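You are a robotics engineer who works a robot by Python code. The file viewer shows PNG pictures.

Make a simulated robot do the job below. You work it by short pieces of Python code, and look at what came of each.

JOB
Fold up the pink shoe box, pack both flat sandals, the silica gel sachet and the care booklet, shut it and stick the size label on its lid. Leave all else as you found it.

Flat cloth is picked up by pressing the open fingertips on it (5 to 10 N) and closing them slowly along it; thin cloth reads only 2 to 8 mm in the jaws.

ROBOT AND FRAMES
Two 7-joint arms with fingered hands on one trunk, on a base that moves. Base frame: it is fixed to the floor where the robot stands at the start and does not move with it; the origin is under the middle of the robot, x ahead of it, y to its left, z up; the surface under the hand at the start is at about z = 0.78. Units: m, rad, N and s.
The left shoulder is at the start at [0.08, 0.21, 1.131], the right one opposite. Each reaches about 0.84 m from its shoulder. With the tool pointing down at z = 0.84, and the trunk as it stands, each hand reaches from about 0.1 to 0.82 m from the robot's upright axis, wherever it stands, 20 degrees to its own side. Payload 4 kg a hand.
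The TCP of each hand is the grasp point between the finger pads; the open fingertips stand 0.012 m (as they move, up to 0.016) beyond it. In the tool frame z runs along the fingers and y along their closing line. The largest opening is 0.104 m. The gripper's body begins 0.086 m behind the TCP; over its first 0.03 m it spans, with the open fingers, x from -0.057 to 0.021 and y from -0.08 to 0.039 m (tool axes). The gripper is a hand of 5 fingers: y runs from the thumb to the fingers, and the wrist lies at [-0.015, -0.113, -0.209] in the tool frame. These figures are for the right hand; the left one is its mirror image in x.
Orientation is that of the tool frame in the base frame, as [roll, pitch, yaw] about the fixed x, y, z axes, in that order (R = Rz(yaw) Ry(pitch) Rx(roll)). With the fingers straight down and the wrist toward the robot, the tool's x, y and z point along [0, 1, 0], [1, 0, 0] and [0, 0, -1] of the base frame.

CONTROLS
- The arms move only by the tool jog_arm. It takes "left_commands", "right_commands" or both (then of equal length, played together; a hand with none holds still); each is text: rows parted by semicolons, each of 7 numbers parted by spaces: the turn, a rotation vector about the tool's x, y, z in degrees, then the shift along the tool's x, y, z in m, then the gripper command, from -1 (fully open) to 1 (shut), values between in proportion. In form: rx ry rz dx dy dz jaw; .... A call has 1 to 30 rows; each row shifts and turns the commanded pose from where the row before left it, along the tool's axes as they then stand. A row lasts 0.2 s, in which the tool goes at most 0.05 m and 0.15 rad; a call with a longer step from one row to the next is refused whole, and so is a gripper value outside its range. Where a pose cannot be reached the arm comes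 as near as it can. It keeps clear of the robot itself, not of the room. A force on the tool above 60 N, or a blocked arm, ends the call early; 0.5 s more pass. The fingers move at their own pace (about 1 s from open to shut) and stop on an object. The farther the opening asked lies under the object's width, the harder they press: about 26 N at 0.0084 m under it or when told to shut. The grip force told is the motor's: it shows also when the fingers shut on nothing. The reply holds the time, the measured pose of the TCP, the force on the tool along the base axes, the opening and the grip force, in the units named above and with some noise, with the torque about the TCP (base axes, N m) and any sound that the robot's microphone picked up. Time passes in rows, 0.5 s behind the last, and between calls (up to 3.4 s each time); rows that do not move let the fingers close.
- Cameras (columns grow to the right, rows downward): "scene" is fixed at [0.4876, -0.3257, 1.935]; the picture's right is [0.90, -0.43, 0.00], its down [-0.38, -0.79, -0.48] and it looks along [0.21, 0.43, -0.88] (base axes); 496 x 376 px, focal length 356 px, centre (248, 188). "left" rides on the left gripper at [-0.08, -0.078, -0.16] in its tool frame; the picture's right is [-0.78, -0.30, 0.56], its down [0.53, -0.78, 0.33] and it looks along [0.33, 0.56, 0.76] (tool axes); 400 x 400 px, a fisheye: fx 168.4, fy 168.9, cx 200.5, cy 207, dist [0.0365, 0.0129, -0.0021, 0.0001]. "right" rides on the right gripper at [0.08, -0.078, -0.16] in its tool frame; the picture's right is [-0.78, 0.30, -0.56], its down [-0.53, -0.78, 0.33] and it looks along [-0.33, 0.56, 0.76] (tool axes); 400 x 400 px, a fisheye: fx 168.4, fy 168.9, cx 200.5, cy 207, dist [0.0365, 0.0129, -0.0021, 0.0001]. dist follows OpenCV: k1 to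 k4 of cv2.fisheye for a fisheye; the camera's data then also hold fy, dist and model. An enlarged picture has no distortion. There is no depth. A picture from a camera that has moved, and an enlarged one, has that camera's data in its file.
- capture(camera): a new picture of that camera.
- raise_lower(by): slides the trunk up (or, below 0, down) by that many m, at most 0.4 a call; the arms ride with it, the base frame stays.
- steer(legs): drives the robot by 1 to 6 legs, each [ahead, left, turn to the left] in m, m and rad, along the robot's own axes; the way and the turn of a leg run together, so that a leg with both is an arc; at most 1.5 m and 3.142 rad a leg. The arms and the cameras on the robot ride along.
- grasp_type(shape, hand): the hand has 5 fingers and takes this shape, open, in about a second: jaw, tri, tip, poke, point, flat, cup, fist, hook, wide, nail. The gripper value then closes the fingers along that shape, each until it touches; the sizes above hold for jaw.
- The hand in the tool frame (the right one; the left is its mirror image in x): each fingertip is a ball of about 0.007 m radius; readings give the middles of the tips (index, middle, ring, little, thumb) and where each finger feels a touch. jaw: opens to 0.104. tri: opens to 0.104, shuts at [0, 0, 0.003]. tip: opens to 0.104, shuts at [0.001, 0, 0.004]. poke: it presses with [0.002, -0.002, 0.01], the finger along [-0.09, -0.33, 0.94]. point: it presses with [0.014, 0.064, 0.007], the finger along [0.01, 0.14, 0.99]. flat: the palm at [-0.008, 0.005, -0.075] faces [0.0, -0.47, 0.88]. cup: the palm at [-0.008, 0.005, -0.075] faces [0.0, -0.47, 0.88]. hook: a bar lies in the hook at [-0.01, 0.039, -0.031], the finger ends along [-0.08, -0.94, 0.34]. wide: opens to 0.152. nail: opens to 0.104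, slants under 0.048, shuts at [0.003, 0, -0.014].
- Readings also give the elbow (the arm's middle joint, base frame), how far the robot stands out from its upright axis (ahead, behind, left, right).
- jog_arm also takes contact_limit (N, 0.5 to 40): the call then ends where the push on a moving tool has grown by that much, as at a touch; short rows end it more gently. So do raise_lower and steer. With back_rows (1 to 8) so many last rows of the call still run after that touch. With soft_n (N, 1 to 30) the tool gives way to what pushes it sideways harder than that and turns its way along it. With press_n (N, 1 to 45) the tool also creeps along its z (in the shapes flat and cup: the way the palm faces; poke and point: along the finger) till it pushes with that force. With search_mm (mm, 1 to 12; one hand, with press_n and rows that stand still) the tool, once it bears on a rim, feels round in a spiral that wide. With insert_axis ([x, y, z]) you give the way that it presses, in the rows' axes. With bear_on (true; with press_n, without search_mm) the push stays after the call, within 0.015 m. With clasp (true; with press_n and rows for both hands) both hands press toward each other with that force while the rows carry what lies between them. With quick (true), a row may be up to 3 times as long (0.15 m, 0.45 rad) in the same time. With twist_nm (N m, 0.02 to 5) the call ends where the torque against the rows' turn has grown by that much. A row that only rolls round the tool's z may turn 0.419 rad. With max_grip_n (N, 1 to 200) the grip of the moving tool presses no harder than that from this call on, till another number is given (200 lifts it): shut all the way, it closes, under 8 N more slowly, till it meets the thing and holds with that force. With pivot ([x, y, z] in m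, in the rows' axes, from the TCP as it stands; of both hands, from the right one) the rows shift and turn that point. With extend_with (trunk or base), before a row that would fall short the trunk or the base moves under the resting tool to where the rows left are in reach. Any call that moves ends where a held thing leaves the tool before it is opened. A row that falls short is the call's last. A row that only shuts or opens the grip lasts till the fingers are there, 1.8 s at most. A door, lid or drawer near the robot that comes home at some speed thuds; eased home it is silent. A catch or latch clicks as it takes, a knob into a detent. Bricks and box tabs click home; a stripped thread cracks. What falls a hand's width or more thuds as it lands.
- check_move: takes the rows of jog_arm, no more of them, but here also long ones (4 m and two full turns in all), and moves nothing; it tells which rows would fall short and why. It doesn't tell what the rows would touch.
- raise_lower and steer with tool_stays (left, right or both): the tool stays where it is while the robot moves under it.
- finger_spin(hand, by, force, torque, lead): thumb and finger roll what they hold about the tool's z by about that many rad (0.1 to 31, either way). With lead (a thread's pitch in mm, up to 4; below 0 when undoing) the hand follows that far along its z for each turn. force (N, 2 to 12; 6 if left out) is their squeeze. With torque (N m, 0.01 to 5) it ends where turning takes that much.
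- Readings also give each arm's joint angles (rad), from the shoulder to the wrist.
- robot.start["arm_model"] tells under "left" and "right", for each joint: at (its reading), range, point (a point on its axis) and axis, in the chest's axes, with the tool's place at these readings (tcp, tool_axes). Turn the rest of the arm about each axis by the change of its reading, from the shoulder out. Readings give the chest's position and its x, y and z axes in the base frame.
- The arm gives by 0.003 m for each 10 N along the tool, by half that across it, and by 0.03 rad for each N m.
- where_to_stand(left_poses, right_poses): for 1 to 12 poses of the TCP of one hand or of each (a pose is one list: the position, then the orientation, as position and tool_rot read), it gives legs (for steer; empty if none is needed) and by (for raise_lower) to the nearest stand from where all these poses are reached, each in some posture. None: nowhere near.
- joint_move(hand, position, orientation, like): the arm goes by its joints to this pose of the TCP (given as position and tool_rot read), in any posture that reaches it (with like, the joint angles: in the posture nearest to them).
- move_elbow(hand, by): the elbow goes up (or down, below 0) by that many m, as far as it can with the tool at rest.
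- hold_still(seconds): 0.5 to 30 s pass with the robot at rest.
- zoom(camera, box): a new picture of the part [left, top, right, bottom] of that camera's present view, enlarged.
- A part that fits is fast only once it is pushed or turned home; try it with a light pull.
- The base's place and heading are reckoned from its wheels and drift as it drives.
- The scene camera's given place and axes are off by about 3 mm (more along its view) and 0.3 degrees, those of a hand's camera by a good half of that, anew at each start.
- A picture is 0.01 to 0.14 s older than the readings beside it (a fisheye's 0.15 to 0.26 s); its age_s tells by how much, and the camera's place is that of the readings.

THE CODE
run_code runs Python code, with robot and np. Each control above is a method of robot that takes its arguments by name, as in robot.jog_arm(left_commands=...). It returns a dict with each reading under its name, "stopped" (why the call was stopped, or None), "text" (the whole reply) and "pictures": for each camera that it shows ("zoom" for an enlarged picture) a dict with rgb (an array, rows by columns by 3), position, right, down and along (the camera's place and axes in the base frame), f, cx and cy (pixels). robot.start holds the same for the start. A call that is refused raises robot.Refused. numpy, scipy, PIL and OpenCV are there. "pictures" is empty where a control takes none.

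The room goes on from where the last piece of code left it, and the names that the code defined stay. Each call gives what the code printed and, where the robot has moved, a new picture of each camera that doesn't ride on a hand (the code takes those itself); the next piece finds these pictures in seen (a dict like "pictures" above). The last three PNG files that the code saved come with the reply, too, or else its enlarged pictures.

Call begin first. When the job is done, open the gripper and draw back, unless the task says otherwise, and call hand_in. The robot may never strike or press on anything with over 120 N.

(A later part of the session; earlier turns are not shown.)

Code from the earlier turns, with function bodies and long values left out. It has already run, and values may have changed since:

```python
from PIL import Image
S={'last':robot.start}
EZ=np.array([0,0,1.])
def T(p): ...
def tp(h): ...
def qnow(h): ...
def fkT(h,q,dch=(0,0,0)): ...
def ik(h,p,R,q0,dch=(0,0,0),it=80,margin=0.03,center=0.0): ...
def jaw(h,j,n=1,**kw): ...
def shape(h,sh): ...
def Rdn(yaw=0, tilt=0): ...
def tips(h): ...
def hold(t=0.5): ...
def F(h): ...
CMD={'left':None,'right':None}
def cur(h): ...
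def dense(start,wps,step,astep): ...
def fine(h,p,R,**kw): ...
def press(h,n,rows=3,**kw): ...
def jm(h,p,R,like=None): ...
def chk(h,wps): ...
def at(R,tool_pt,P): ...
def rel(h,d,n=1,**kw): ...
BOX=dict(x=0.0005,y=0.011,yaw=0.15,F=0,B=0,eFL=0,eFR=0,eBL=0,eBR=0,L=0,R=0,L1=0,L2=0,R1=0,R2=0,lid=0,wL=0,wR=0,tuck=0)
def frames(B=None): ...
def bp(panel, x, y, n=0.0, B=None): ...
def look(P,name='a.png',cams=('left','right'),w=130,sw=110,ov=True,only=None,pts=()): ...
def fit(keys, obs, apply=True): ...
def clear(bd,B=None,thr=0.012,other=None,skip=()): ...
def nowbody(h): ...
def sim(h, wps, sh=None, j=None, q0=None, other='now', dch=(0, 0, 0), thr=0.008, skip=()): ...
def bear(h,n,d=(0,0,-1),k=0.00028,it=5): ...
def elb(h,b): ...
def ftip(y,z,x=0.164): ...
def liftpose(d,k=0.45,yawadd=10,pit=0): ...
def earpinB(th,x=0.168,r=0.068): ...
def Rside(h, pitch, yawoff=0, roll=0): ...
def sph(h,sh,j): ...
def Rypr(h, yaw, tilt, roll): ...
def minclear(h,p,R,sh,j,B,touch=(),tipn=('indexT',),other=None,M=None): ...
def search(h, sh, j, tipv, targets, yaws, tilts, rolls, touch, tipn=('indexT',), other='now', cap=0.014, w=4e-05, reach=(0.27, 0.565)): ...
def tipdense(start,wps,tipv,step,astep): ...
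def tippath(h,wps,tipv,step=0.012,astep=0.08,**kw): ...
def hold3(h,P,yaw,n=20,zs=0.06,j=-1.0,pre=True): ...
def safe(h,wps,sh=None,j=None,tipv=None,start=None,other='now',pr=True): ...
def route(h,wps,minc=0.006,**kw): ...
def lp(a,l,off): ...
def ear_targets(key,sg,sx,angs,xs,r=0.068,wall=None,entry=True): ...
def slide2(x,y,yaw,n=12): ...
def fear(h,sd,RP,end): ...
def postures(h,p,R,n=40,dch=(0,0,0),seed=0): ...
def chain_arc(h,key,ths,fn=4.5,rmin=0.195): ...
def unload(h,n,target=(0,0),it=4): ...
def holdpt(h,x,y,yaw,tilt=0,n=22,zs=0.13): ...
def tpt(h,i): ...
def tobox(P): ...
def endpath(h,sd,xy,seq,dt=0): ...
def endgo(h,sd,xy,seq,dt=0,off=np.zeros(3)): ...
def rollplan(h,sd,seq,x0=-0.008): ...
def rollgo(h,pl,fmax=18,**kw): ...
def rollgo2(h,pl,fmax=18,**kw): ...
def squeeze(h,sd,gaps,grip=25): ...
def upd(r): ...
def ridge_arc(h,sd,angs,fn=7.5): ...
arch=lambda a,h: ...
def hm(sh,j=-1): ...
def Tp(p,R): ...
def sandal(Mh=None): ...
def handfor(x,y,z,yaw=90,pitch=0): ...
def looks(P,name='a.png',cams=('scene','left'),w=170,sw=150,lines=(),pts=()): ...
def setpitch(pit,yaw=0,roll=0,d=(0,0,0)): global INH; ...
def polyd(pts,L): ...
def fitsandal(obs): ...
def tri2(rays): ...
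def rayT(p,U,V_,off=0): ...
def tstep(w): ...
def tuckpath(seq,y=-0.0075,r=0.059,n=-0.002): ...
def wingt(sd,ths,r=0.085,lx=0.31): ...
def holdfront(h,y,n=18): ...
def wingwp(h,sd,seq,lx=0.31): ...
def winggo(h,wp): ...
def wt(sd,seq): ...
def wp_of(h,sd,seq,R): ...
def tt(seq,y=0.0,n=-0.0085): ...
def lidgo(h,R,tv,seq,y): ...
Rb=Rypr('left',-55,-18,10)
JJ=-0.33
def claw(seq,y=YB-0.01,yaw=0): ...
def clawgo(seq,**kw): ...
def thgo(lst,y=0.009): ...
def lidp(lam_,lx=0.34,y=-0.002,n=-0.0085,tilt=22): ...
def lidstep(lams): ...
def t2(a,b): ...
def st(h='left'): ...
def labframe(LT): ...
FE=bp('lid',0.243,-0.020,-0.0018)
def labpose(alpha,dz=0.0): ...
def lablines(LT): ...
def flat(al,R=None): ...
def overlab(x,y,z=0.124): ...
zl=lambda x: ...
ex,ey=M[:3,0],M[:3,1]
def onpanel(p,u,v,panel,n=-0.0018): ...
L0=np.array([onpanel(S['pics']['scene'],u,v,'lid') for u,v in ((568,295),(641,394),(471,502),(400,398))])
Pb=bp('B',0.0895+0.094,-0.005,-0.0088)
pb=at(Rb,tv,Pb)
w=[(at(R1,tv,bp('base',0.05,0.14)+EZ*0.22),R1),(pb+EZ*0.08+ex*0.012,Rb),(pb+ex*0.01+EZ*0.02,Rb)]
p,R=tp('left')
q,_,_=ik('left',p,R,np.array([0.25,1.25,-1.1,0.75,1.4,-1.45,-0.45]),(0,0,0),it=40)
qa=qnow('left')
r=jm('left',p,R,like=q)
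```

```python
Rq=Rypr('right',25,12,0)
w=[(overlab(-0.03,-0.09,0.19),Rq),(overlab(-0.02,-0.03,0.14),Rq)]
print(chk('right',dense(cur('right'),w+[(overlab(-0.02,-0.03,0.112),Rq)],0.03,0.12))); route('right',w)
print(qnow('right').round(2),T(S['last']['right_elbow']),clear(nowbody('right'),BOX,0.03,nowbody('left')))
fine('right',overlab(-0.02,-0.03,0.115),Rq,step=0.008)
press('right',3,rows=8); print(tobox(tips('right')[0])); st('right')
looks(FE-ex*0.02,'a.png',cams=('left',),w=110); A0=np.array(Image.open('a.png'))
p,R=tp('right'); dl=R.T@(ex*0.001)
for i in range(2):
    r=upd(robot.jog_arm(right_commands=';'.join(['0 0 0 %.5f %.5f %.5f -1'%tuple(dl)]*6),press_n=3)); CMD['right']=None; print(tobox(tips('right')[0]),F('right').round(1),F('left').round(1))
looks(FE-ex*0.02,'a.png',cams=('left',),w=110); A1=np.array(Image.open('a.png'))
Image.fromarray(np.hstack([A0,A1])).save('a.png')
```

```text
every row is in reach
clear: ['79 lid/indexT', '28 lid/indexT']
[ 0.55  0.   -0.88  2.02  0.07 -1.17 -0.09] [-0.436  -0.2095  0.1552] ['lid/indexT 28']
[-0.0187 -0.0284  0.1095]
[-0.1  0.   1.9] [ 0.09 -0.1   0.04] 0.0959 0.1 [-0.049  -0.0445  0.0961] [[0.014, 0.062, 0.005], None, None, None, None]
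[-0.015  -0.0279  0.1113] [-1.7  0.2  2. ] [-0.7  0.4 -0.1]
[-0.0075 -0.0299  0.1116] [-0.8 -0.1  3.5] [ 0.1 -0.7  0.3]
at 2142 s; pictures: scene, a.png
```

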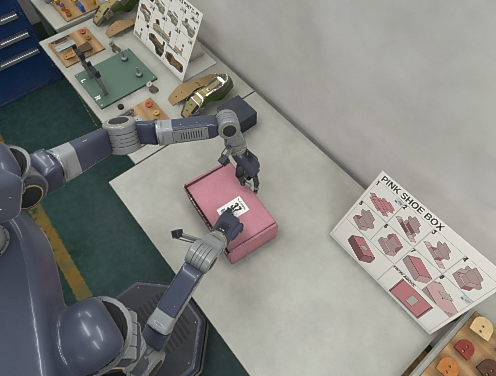

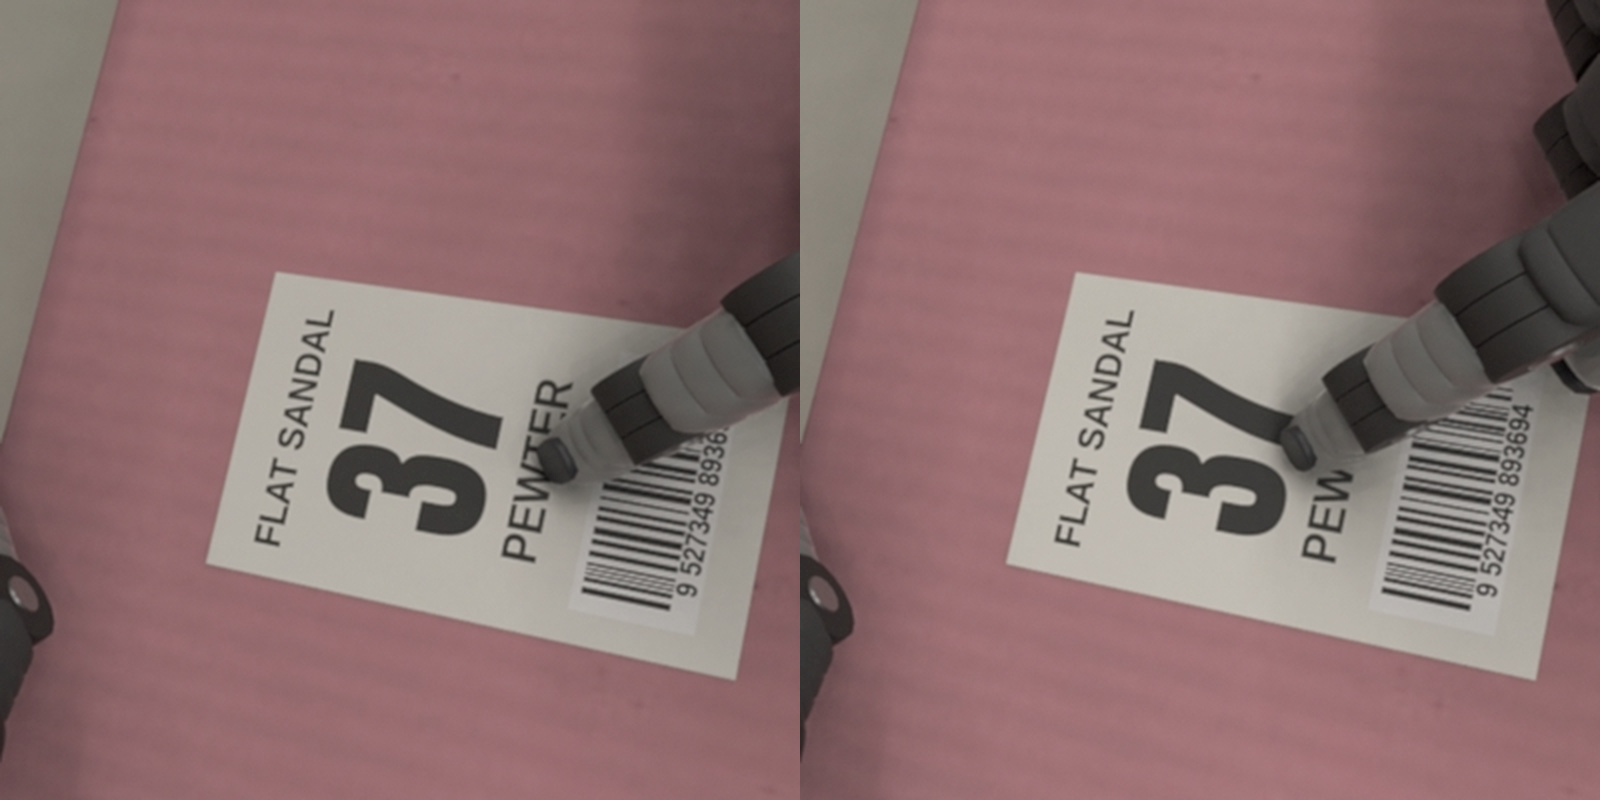

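```python
rel('right',EZ*0.07-ex*0.02,4); shape('right','jaw'); jaw('right',-0.8,3)
p,R=tp('right'); MT=R.T@(tips('right')[1]-p); print(MT)
Rc=Rdn(BOX['yaw'],35)
def ml(x,y,z): P=bp('base',x,y); P[2]=z; return at(Rc,MT,P)
w=[(ml(-0.04,-0.027,0.20),Rc),(ml(-0.037,-0.027,0.125),Rc)]
sim('right',w+[(ml(-0.037,-0.027,0.11),Rc),(ml(-0.025,-0.027,0.11),Rc)],thr=0.012,skip=('tuck','wL','wR')); print(chk('right',dense(cur('right'),w+[(ml(-0.037,-0.027,0.108),Rc)],0.03,0.12))); safe('right',w)
```

```text
[-0.0112  0.0538  0.0041]
[-0.065  0.014  0.173]  q [ 0.2  0.1 -1.3  1.9 -1.1 -1.4  1.1]  []
[-0.062  0.014  0.098]  q [ 0.3 -0.1 -1.2  1.7 -1.3 -1.1  1.3]  []
[-0.062  0.014  0.083]  q [ 0.3 -0.1 -1.2  1.6 -1.3 -1.1  1.4]  ['lid/middleT -3']
[-0.05   0.012  0.083]  q [ 0.3 -0.1 -1.2  1.6 -1.3 -1.1  1.4]  ['lid/middleT -3']
every row is in reach
clear: ['37 F/thumbT', '12 lid/middleT']
at 2146 s; pictures: scene
```

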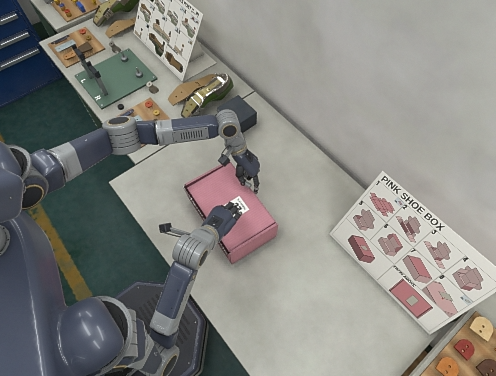

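```python
route('right',w); fine('right',ml(-0.037,-0.027,0.113),Rc,step=0.004)
print(bear('right',4,it=8)); print(tobox(tips('right')[1])); st('right')
looks(FE-ex*0.03,'a.png',cams=('left',),w=120); A0=np.array(Image.open('a.png'))
for i in range(5):
    rel('right',ex*0.0025,2); hold(0.5); print(tobox(tips('right')[1]),F('right').round(1),F('left').round(1))
    if np.linalg.norm(F('right'))>10: break
looks(FE-ex*0.03,'a.png',cams=('left',),w=120); A1=np.array(Image.open('a.png'))
Image.fromarray(np.hstack([A0,A1])).save('a.png')
```

```text
clear: ['37 F/thumbT', '12 lid/middleT']
  !! right off by [0.0052 0.0017 0.0028] 0.005 F [ 0.1 -0.   0.2]
[-0.2 -0.7  3.1]
[-0.0393 -0.0267  0.1106]
[-0.2 -0.7  3.1] [ 0.01 -0.15  0.01] 0.0925 0.1 [-0.0633  0.0137  0.0817] [[0.007, 0.051, 0.01], [-0.012, 0.054, 0.01], None, None, None]
[-0.0363 -0.0273  0.1097] [-1.9  0.5  3. ] [ 0.4 -0.1 -0.1]
[-0.0352 -0.027   0.1106] [-1.4  0.2  3.7] [-0.1 -0.2 -0.4]
[-0.0336 -0.0271  0.1109] [-1.3 -0.5  4. ] [ 0.3 -0.3 -0.5]
[-0.0291 -0.0261  0.111 ] [-1.6  0.3  3.5] [ 0.5 -0.8 -0.3]
[-0.0256 -0.0263  0.1096] [-2.9 -0.1  4.1] [ 0.4  0.1 -0.2]
at 2163 s; pictures: scene, a.png
```

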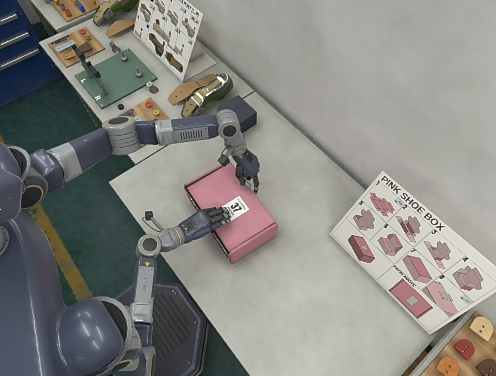

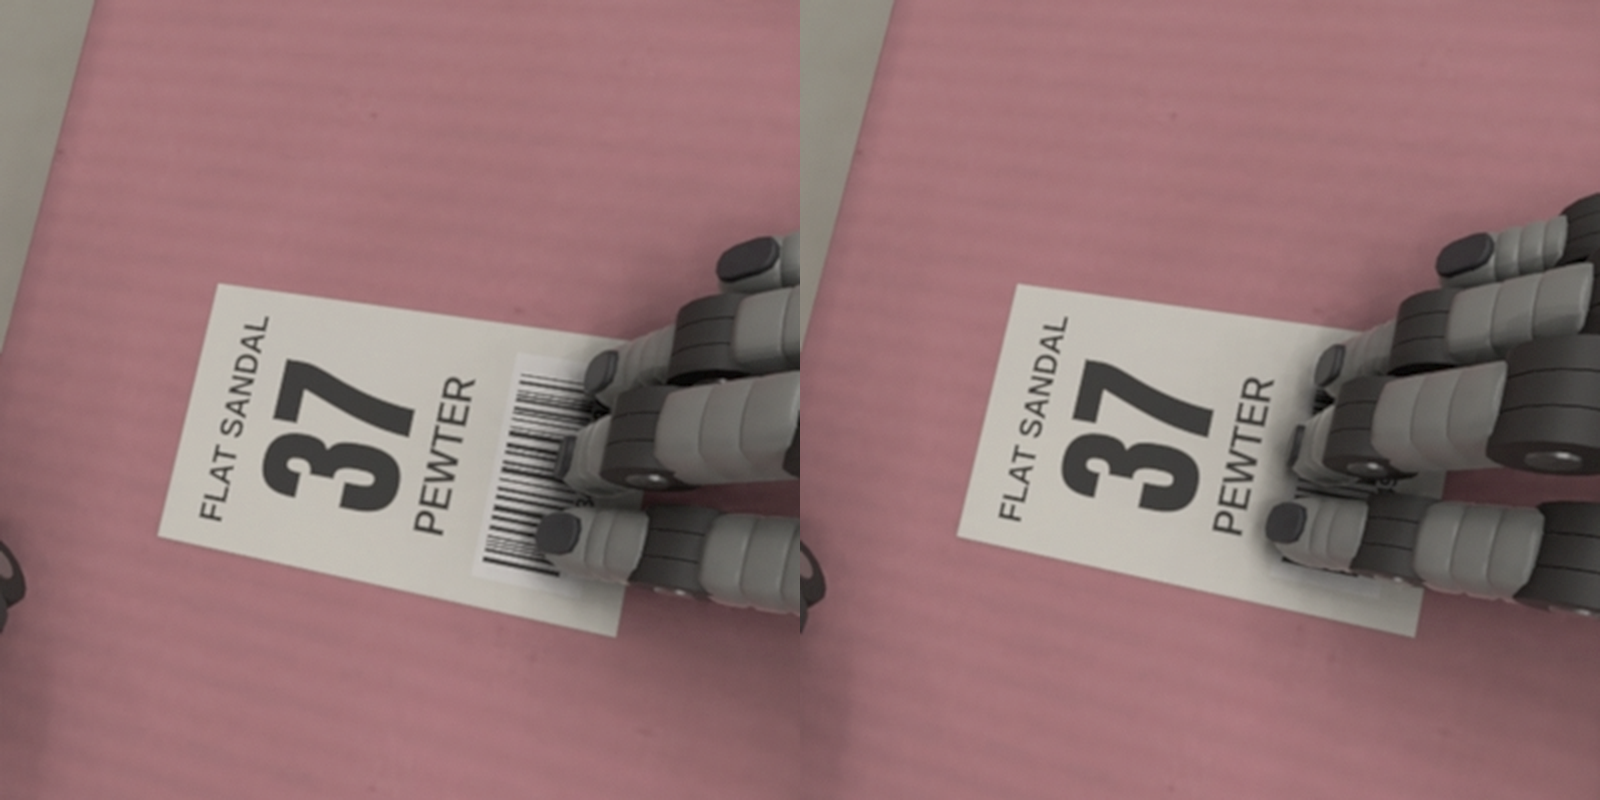

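```python
rel('right',EZ*0.008,2); fine('right',ml(-0.058,-0.027,0.113),Rc,step=0.008)
print(bear('right',3,it=8)); print(tobox(tips('right')[1])); st('right')
looks(FE-ex*0.05,'a.png',cams=('left',),w=130); A0=np.array(Image.open('a.png'))
for i in range(7):
    rel('right',ex*0.003,3); print(tobox(tips('right')[1]),F('right').round(1),F('left').round(1))
    if np.linalg.norm(F('right'))>10: break
looks(FE-ex*0.05,'a.png',cams=('left',),w=130); A1=np.array(Image.open('a.png'))
Image.fromarray(np.hstack([A0,A1])).save('a.png')
```

```text
[-0.3  0.1  2.2]
[-0.0592 -0.0274  0.1079]
[-0.3  0.1  2.2] [ 0.01 -0.03 -0.03] 0.0934 0.0 [-0.0842  0.0161  0.0809] [[0.006, 0.052, 0.009], [-0.011, 0.051, 0.009], None, None, None]
[-0.0564 -0.0268  0.1094] [0.1 0.1 2.1] [-0.1 -0.1 -0.1]
[-0.0546 -0.0272  0.1096] [-1.8 -0.1  2.2] [-0.1  0.1 -0.2]
[-0.0497 -0.0272  0.1086] [-2.6 -0.1  3.3] [0.3 0.3 0.2]
[-0.0504 -0.027   0.1079] [-6.5 -0.8  3. ] [ 2.5  0.1 -0.2]
[-0.0466 -0.0258  0.1083] [-6.6 -0.4  1.4] [ 5.3  0.2 -0.3]
[-0.0382 -0.0265  0.1101] [-0.1 -0.6  0.9] [ 2.3 -0.7  0.6]
[-0.0379 -0.0265  0.1101] [-0.7  0.3  3.5] [0.8 0.6 0.5]
at 2181 s; pictures: scene, a.png
```

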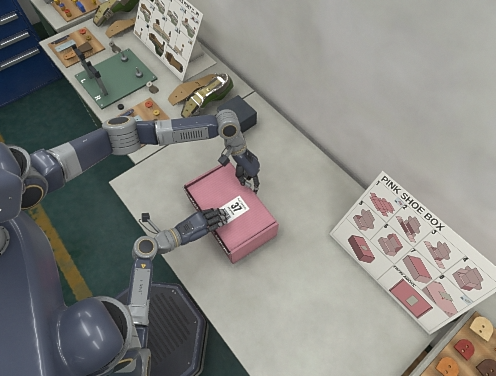

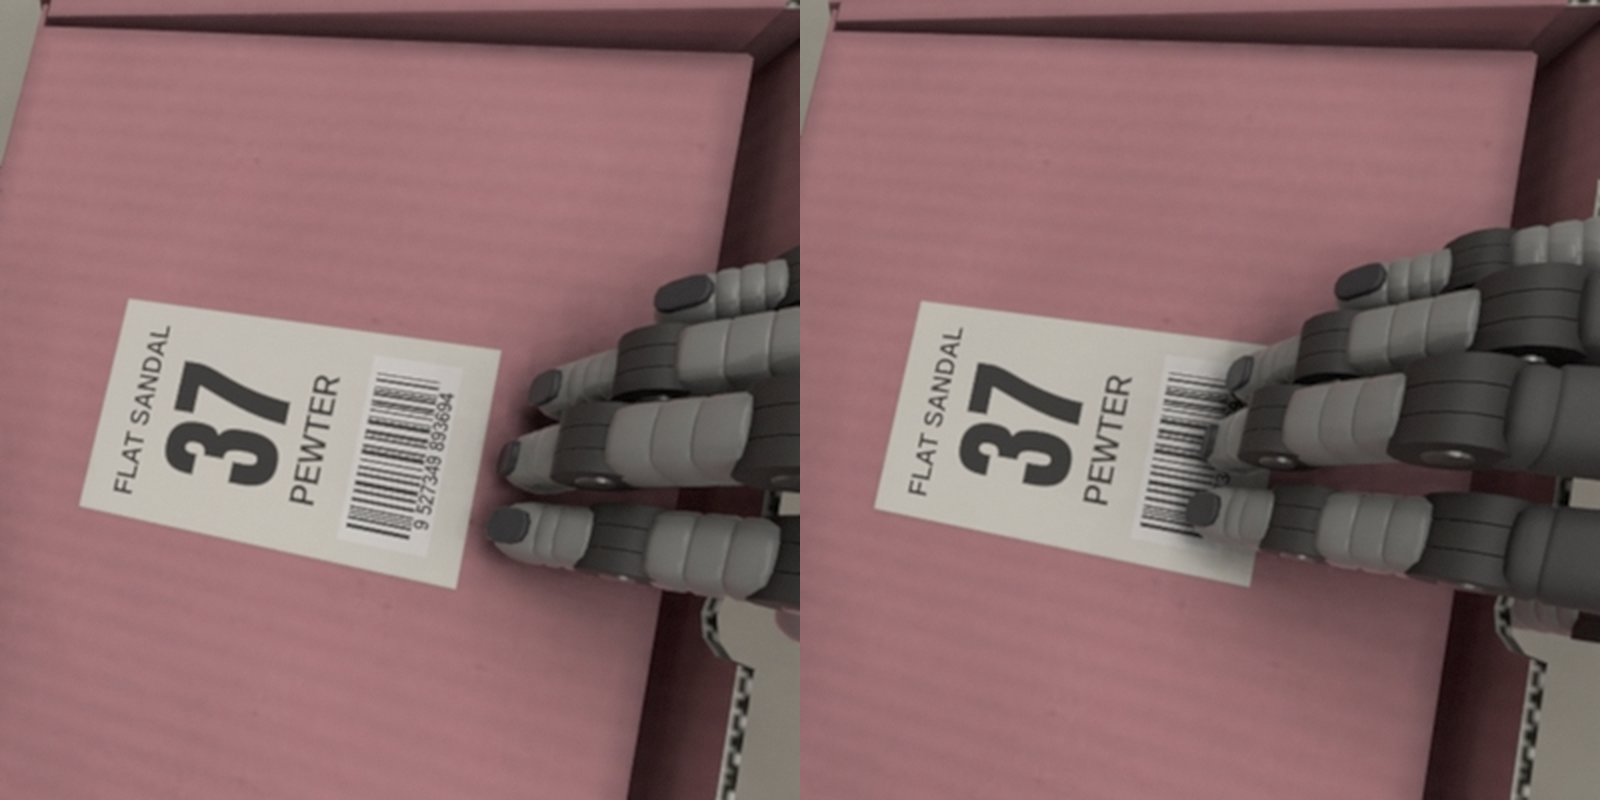

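```python
rel('right',EZ*0.012,2); rel('right',EZ*0.08-ex*0.005,5); jaw('right',JJ,3)
p,R=tp('right'); TH=R.T@(tips('right')[4]-p); print(TH)
BOX['x']+=0.002
R=Rdn(BOX['yaw'],29); P=bp('base',-0.108,0.0); P[2]=0.128
route('right',[(at(R,TH,P),R)]); fine('right',at(R,TH,P),R); print(tobox(tips('right')[4]))
look(bp('F',-0.197,0),'a.png',cams=('right','left'),w=130,only=('F','lid','L1','R1'))
```

```text
[-0.0003 -0.0419  0.0034]
clear: ['15 F/thumbT']
[-0.1077 -0.0009  0.1279]
at 2188 s; pictures: scene, a.png
```

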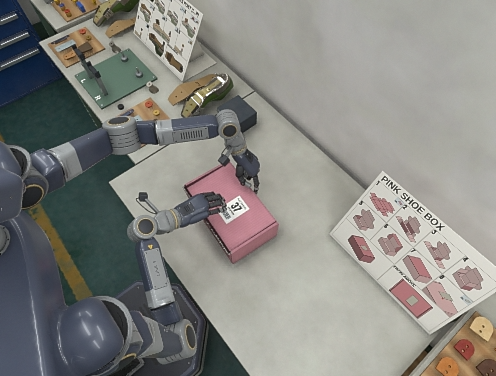

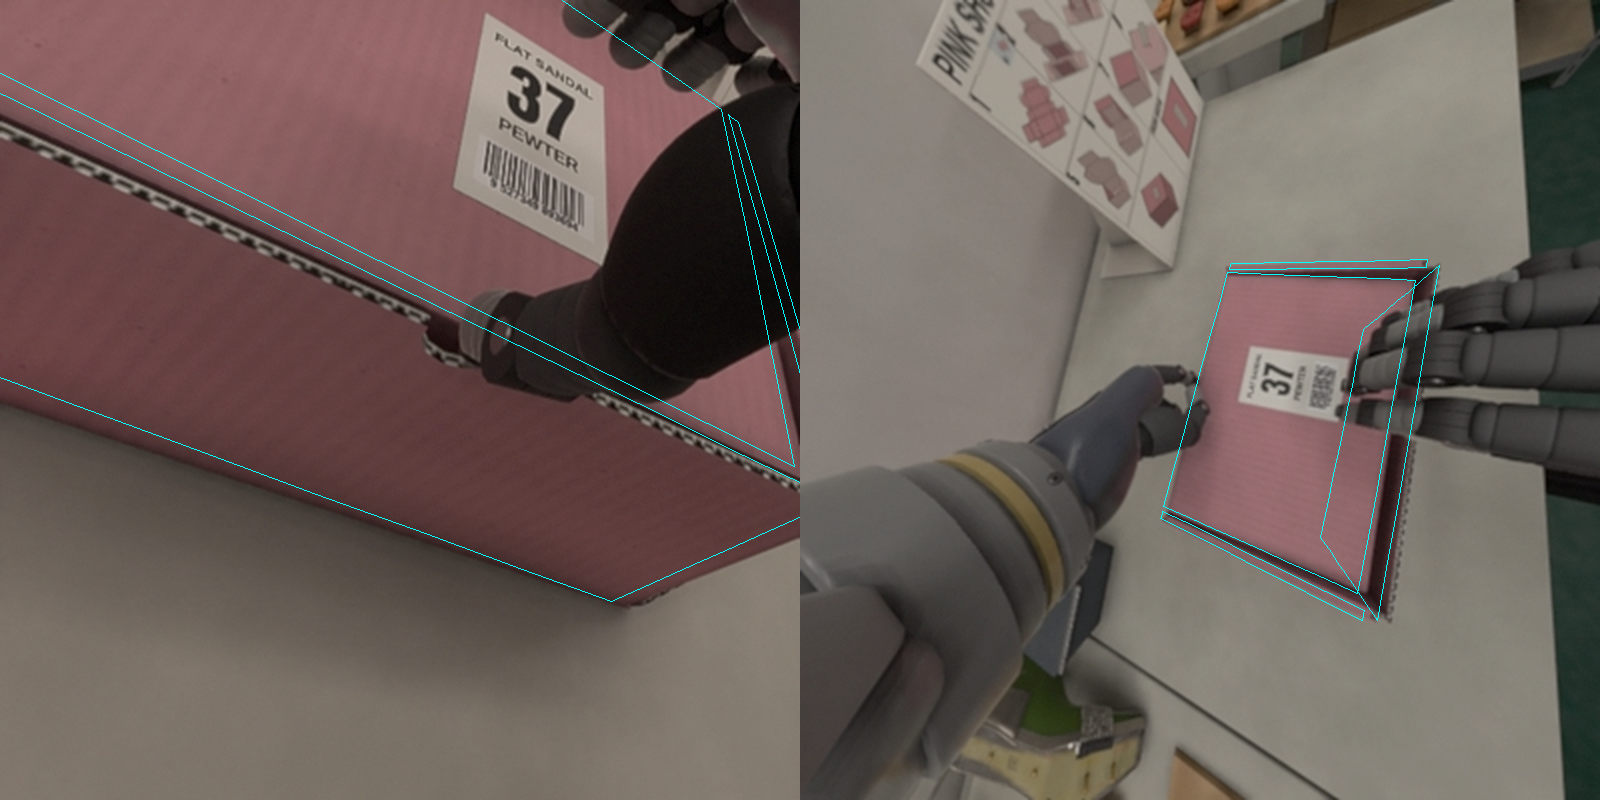

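```python
look(bp('base',0,0,0.08),'a.png',cams=('scene','left'),sw=135,w=130,ov=False)
```

```text
at 2188 s; pictures: a.png
```

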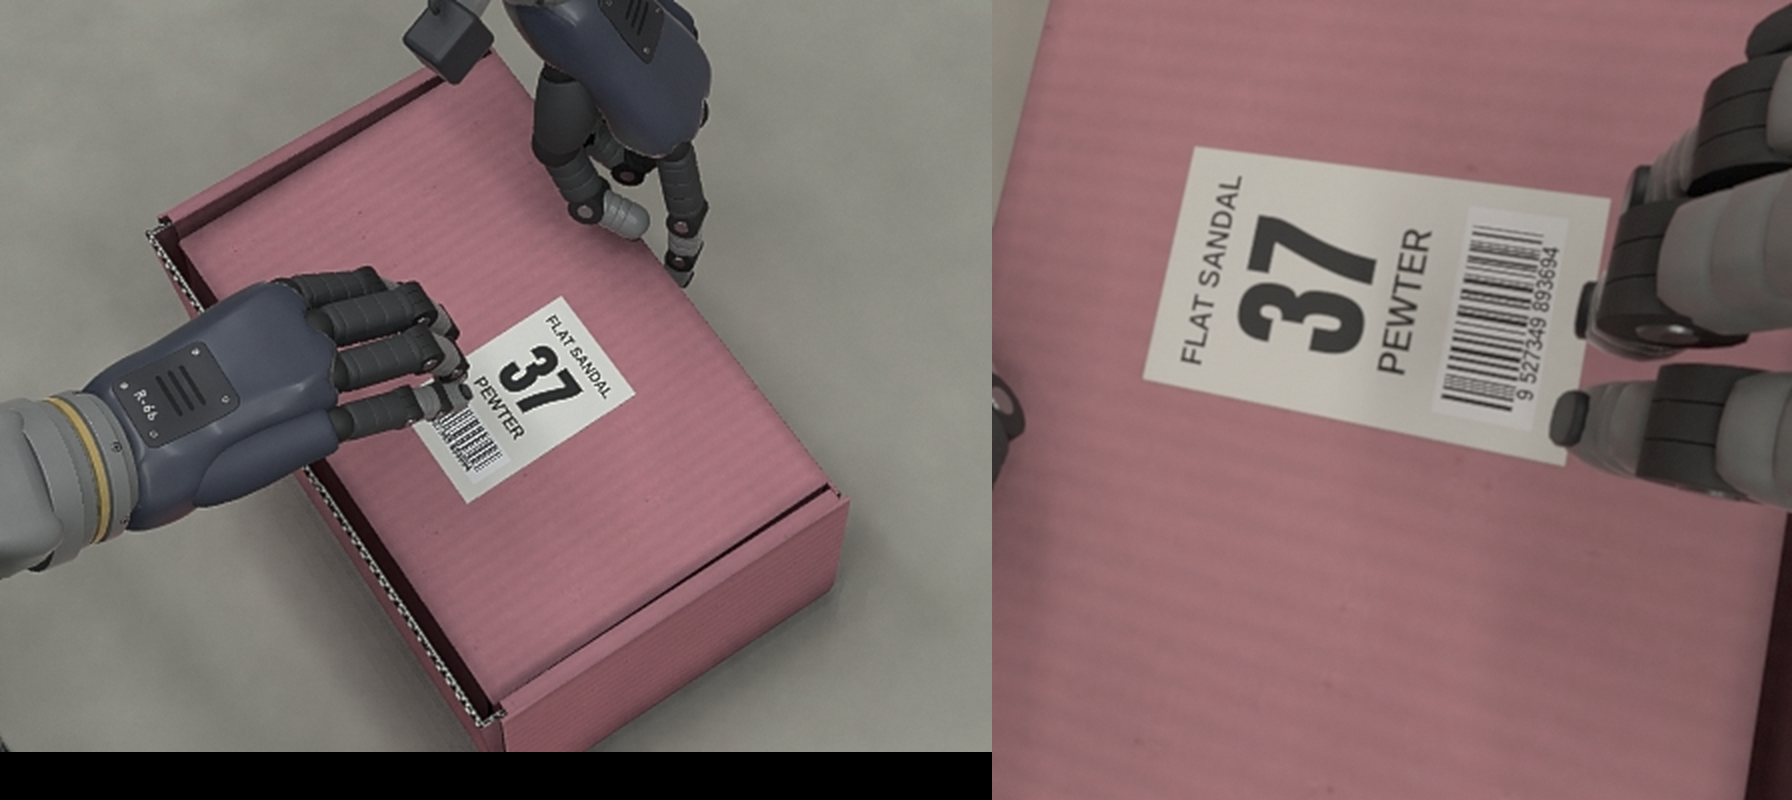

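```python
fit(['x','y','yaw','B','lid','F'],[('scene','lid',0.1985,-0.135,830,482),('scene','lid',0.3725,-0.135,490,699),('scene','lid',0.3725,0.135,182,243),('scene','F',-0.197,-0.143,481,721),('scene','F',-0.197,0.143,147,232),('scene','R',0.0895,-0.256,849,498),('scene','R',0.0895,-0.148,833,589),('scene','L',-0.0895,0.256,162,217),('scene','R',-0.0895,-0.256,503,718)]+[('left','lid',*L0[i],u,v) for i,(u,v) in enumerate(((1143,378),(1195,147),(1610,199),(1564,465)))])
M=frames()['base']; ex,ey=M[:3,0],M[:3,1]
print(tobox(bp('F',-0.197,0)),tobox(bp('lid',0.3725,0)),tobox(tips('right')[4]),tobox(tips('left')[0]))
look(bp('F',-0.197,0),'a.png',cams=('right','left'),w=130,only=('F','lid','L1','R1'))
```

```text
{'x': np.float64(0.0242), 'y': np.float64(0.0211), 'yaw': np.float64(-5.2882), 'B': np.float64(91.4248), 'lid': np.float64(92.4616), 'F': np.float64(85.1114)} resid [-4. -3.  4.  1.  1. -2. -2.  2.  2. -1. -2. -1. -2. -1. -0. -4. -0. -1.  3.  1.  2.  1. -1. -3. -1. -3.]
[-0.0987  0.      0.1086] [-0.0868  0.      0.0987] [-0.1073  0.0003  0.1279] [ 0.0964 -0.0075  0.0953]
at 2188 s; pictures: a.png
```

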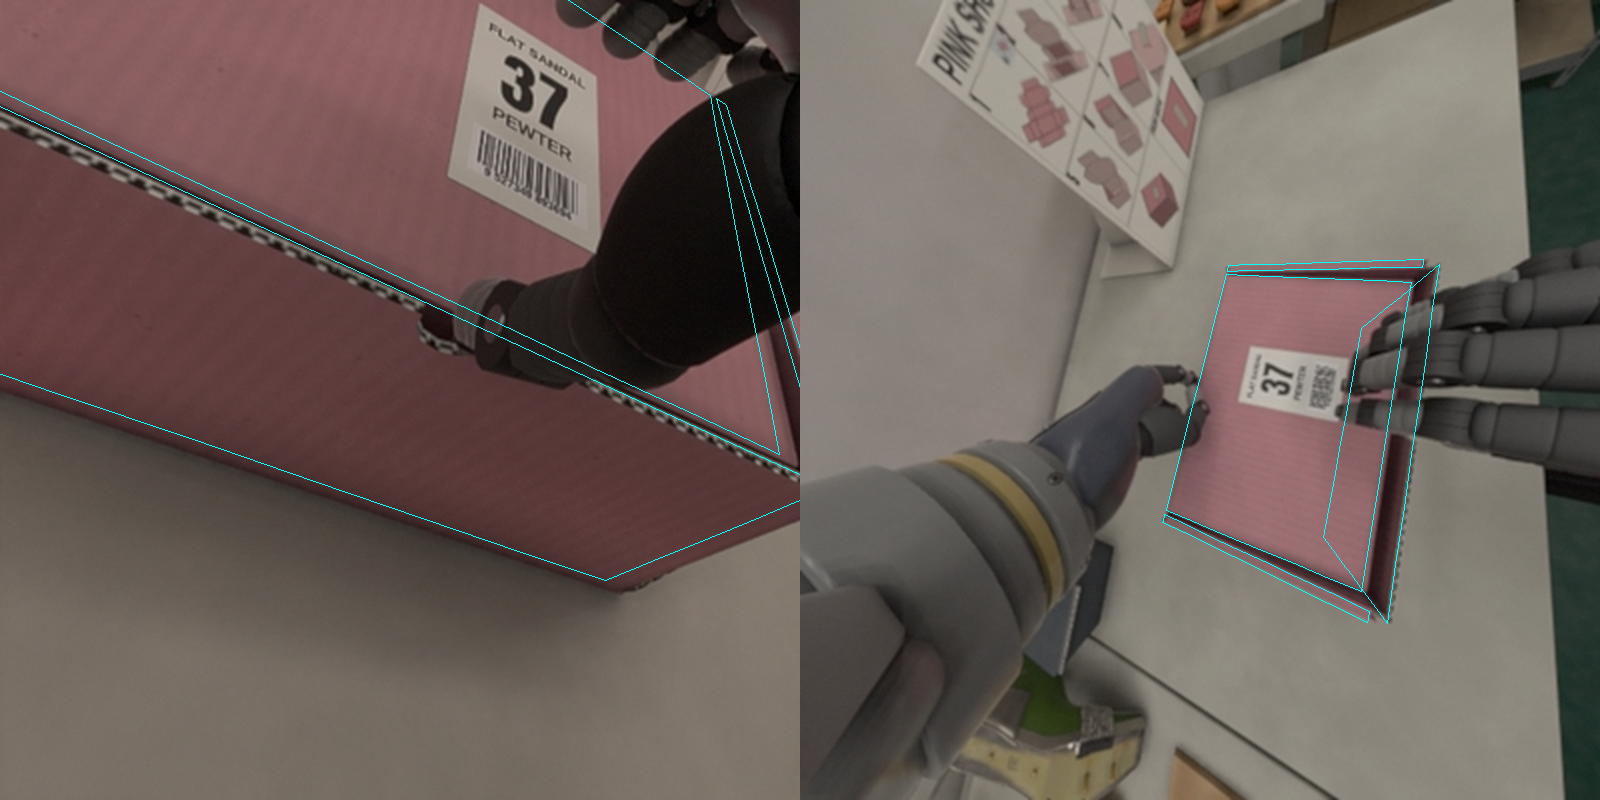

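```python
def th1(x,z,y=0.0,tilt=29):
    R=Rdn(BOX['yaw'],tilt); P=bp('base',x,y); P[2]=z
    tippath('right',[(at(R,TH,P),R)],TH,step=0.002,astep=0.05,quiet=True); hold(0.5); r=S['last']
    print((x,z),F('right').round(1),F('left').round(1),tobox(tips('right')[4]),[None if t is None else np.round(t,3).tolist() for t in r.get('right_touch') or []])
    return np.linalg.norm(F('right'))
for z in (0.12,0.115,0.111,0.108,0.106,0.104):
    if th1(-0.100,z)>1.5 or S['last'].get('right_touch'): break
looks(bp('F',-0.197,0),'a.png',cams=('right','left'),w=62)
```

```text
(-0.1, 0.12) [-1.1  0.5 -0.1] [ 0.8 -0.9  0. ] [-0.1004 -0.0007  0.1199] []
(-0.1, 0.115) [0.3 0.3 0.1] [-0.2 -0.8 -0.3] [-0.1008 -0.002   0.1156] []
(-0.1, 0.111) [-0.2 -0.1 -0.1] [ 0.5  0.1 -0.9] [-0.1    -0.0004  0.1117] []
(-0.1, 0.108) [ 0.4 -0.1 -0.4] [-0.8 -0.4 -0.4] [-0.1    -0.0006  0.1071] []
(-0.1, 0.106) [-0.2  0.7  0.6] [-0.8  0.4  0.4] [-0.0999 -0.0022  0.1048] []
(-0.1, 0.104) [0.5 0.7 3. ] [-0.2  0.4 -0.9] [-0.1015 -0.0014  0.1049] [None, None, None, None, [0.002, -0.043, 0.01]]
at 2197 s; pictures: scene, a.png
```

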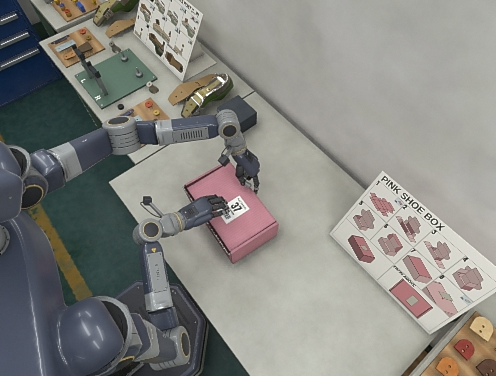

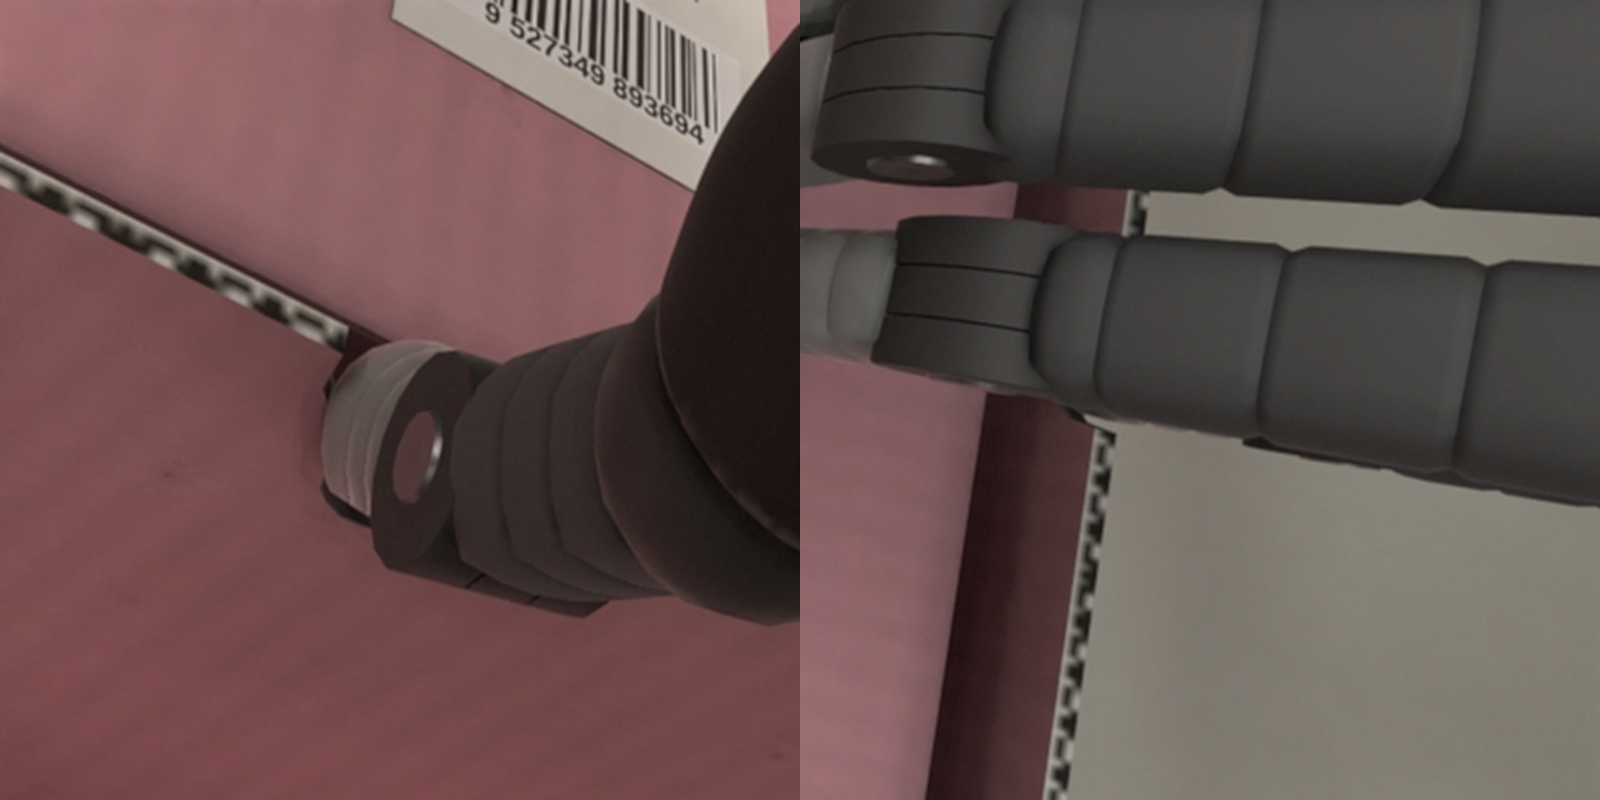

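```python
for x,z in ((-0.097,0.1052),(-0.094,0.105),(-0.091,0.1045),(-0.089,0.104),(-0.087,0.1035)):
    f=th1(x,z,y=0.0008)
    if f>5.5: break
look(bp('base',-0.02,0,0.1),'a.png',cams=('right','left'),w=150,only=('lid',))
```

```text
(-0.097, 0.1052) [-2.8 -0.5  4.1] [-0.3  0.3 -0.6] [-0.1008 -0.0017  0.106 ] [None, None, None, None, [0.001, -0.046, 0.01]]
(-0.094, 0.105) [-1.3 -1.2  3.6] [ 0.  -0.2  0.6] [-0.0953 -0.      0.1059] [None, None, None, None, [0.002, -0.044, 0.01]]
(-0.091, 0.1045) [-0.6 -1.8  5.9] [ 0.1  0.4 -0.5] [-0.093  -0.0009  0.1052] [None, None, None, None, [0.001, -0.044, 0.01]]
at 2201 s; pictures: scene, a.png
```

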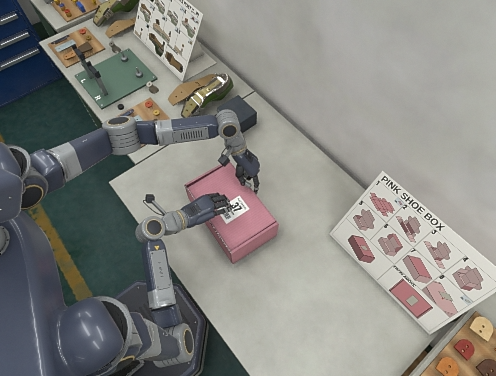

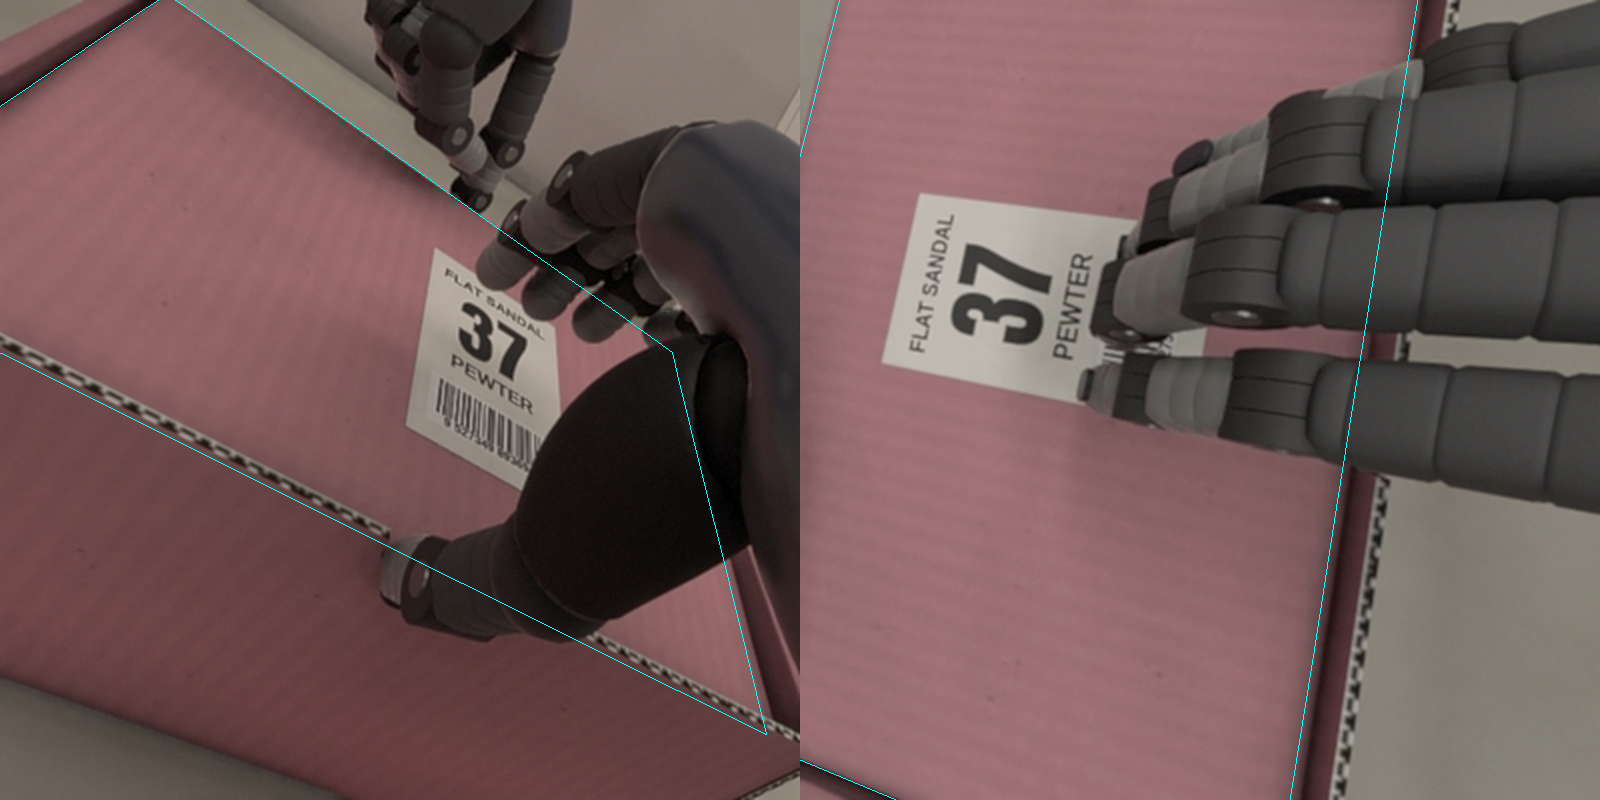

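```python
for x,z in ((-0.0915,0.1065),(-0.089,0.1065),(-0.087,0.1062),(-0.085,0.106)):
    f=th1(x,z,y=0.0)
    if f>5.5: break
look(bp('base',-0.02,0,0.1),'a.png',cams=('right','left'),w=150,only=('lid',))
```

```text
(-0.0915, 0.1065) [-0.3  0.1  1.5] [-0.1  0.8  0.3] [-0.0941 -0.0011  0.1071] [None, None, None, None, [0.003, -0.043, 0.01]]
(-0.089, 0.1065) [-2.   0.1  2.3] [-0.6 -0.4  0.2] [-0.0915 -0.0007  0.1062] [None, None, None, None, [-0.0, -0.047, 0.01]]
(-0.087, 0.1062) [-5.3  0.2  2.7] [ 1.7 -0.4  0.4] [-0.0901 -0.0011  0.1067] [None, None, None, None, [-0.004, -0.047, 0.01]]
at 2205 s; pictures: scene, a.png
```

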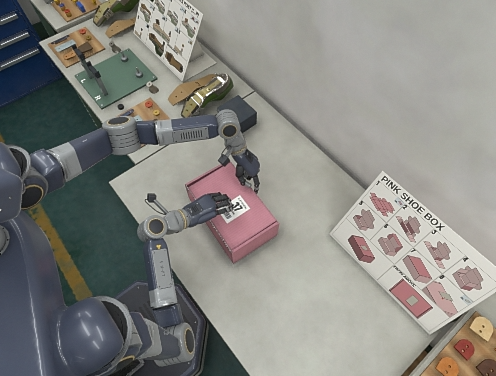

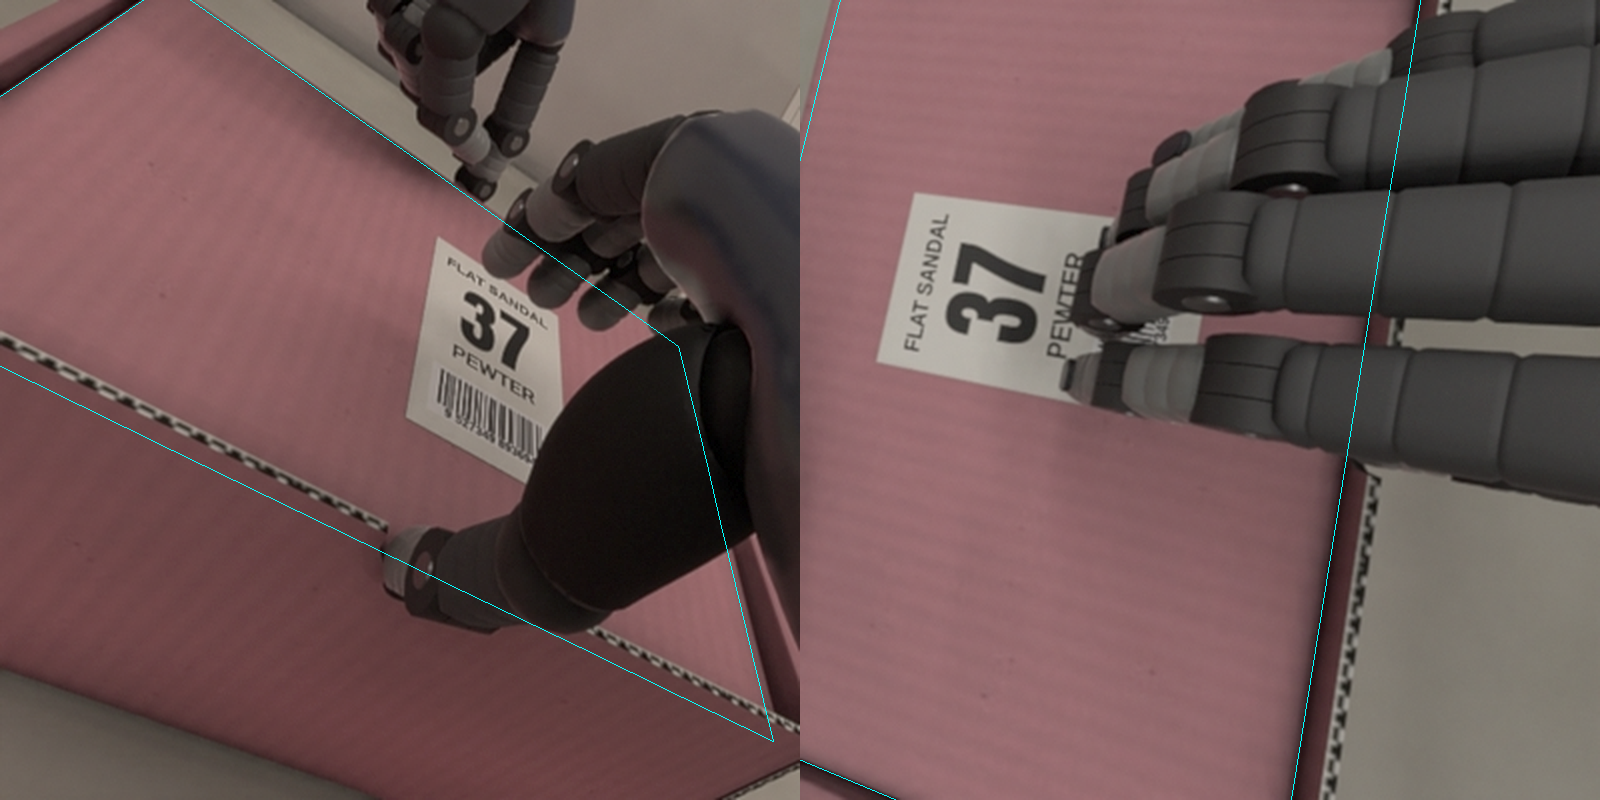

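```python
th1(-0.089,0.1085); th1(-0.090,0.113); th1(-0.091,0.122)
rel('right',EZ*0.04-ex*0.03,4)
look(bp('base',-0.02,0,0.1),'a.png',cams=('right','left'),w=190,ov=False)
look(bp('base',0,0,0.08),'b.png',cams=('scene',),sw=135,ov=False)
```

```text
(-0.089, 0.1085) [-1.5  0.6  0.3] [ 0.7 -0.3 -0.5] [-0.0891 -0.0036  0.1108] [None, None, None, None, [0.004, -0.045, 0.01]]
(-0.09, 0.113) [ 0.2  0.4 -0.4] [ 0.9 -1.2 -0.1] [-0.0904 -0.0018  0.1137] []
(-0.091, 0.122) [-0.1  0.3 -0.2] [ 1.9 -0.4 -0.5] [-0.092  -0.0033  0.1227] []
at 2210 s; pictures: scene, a.png, b.png
```

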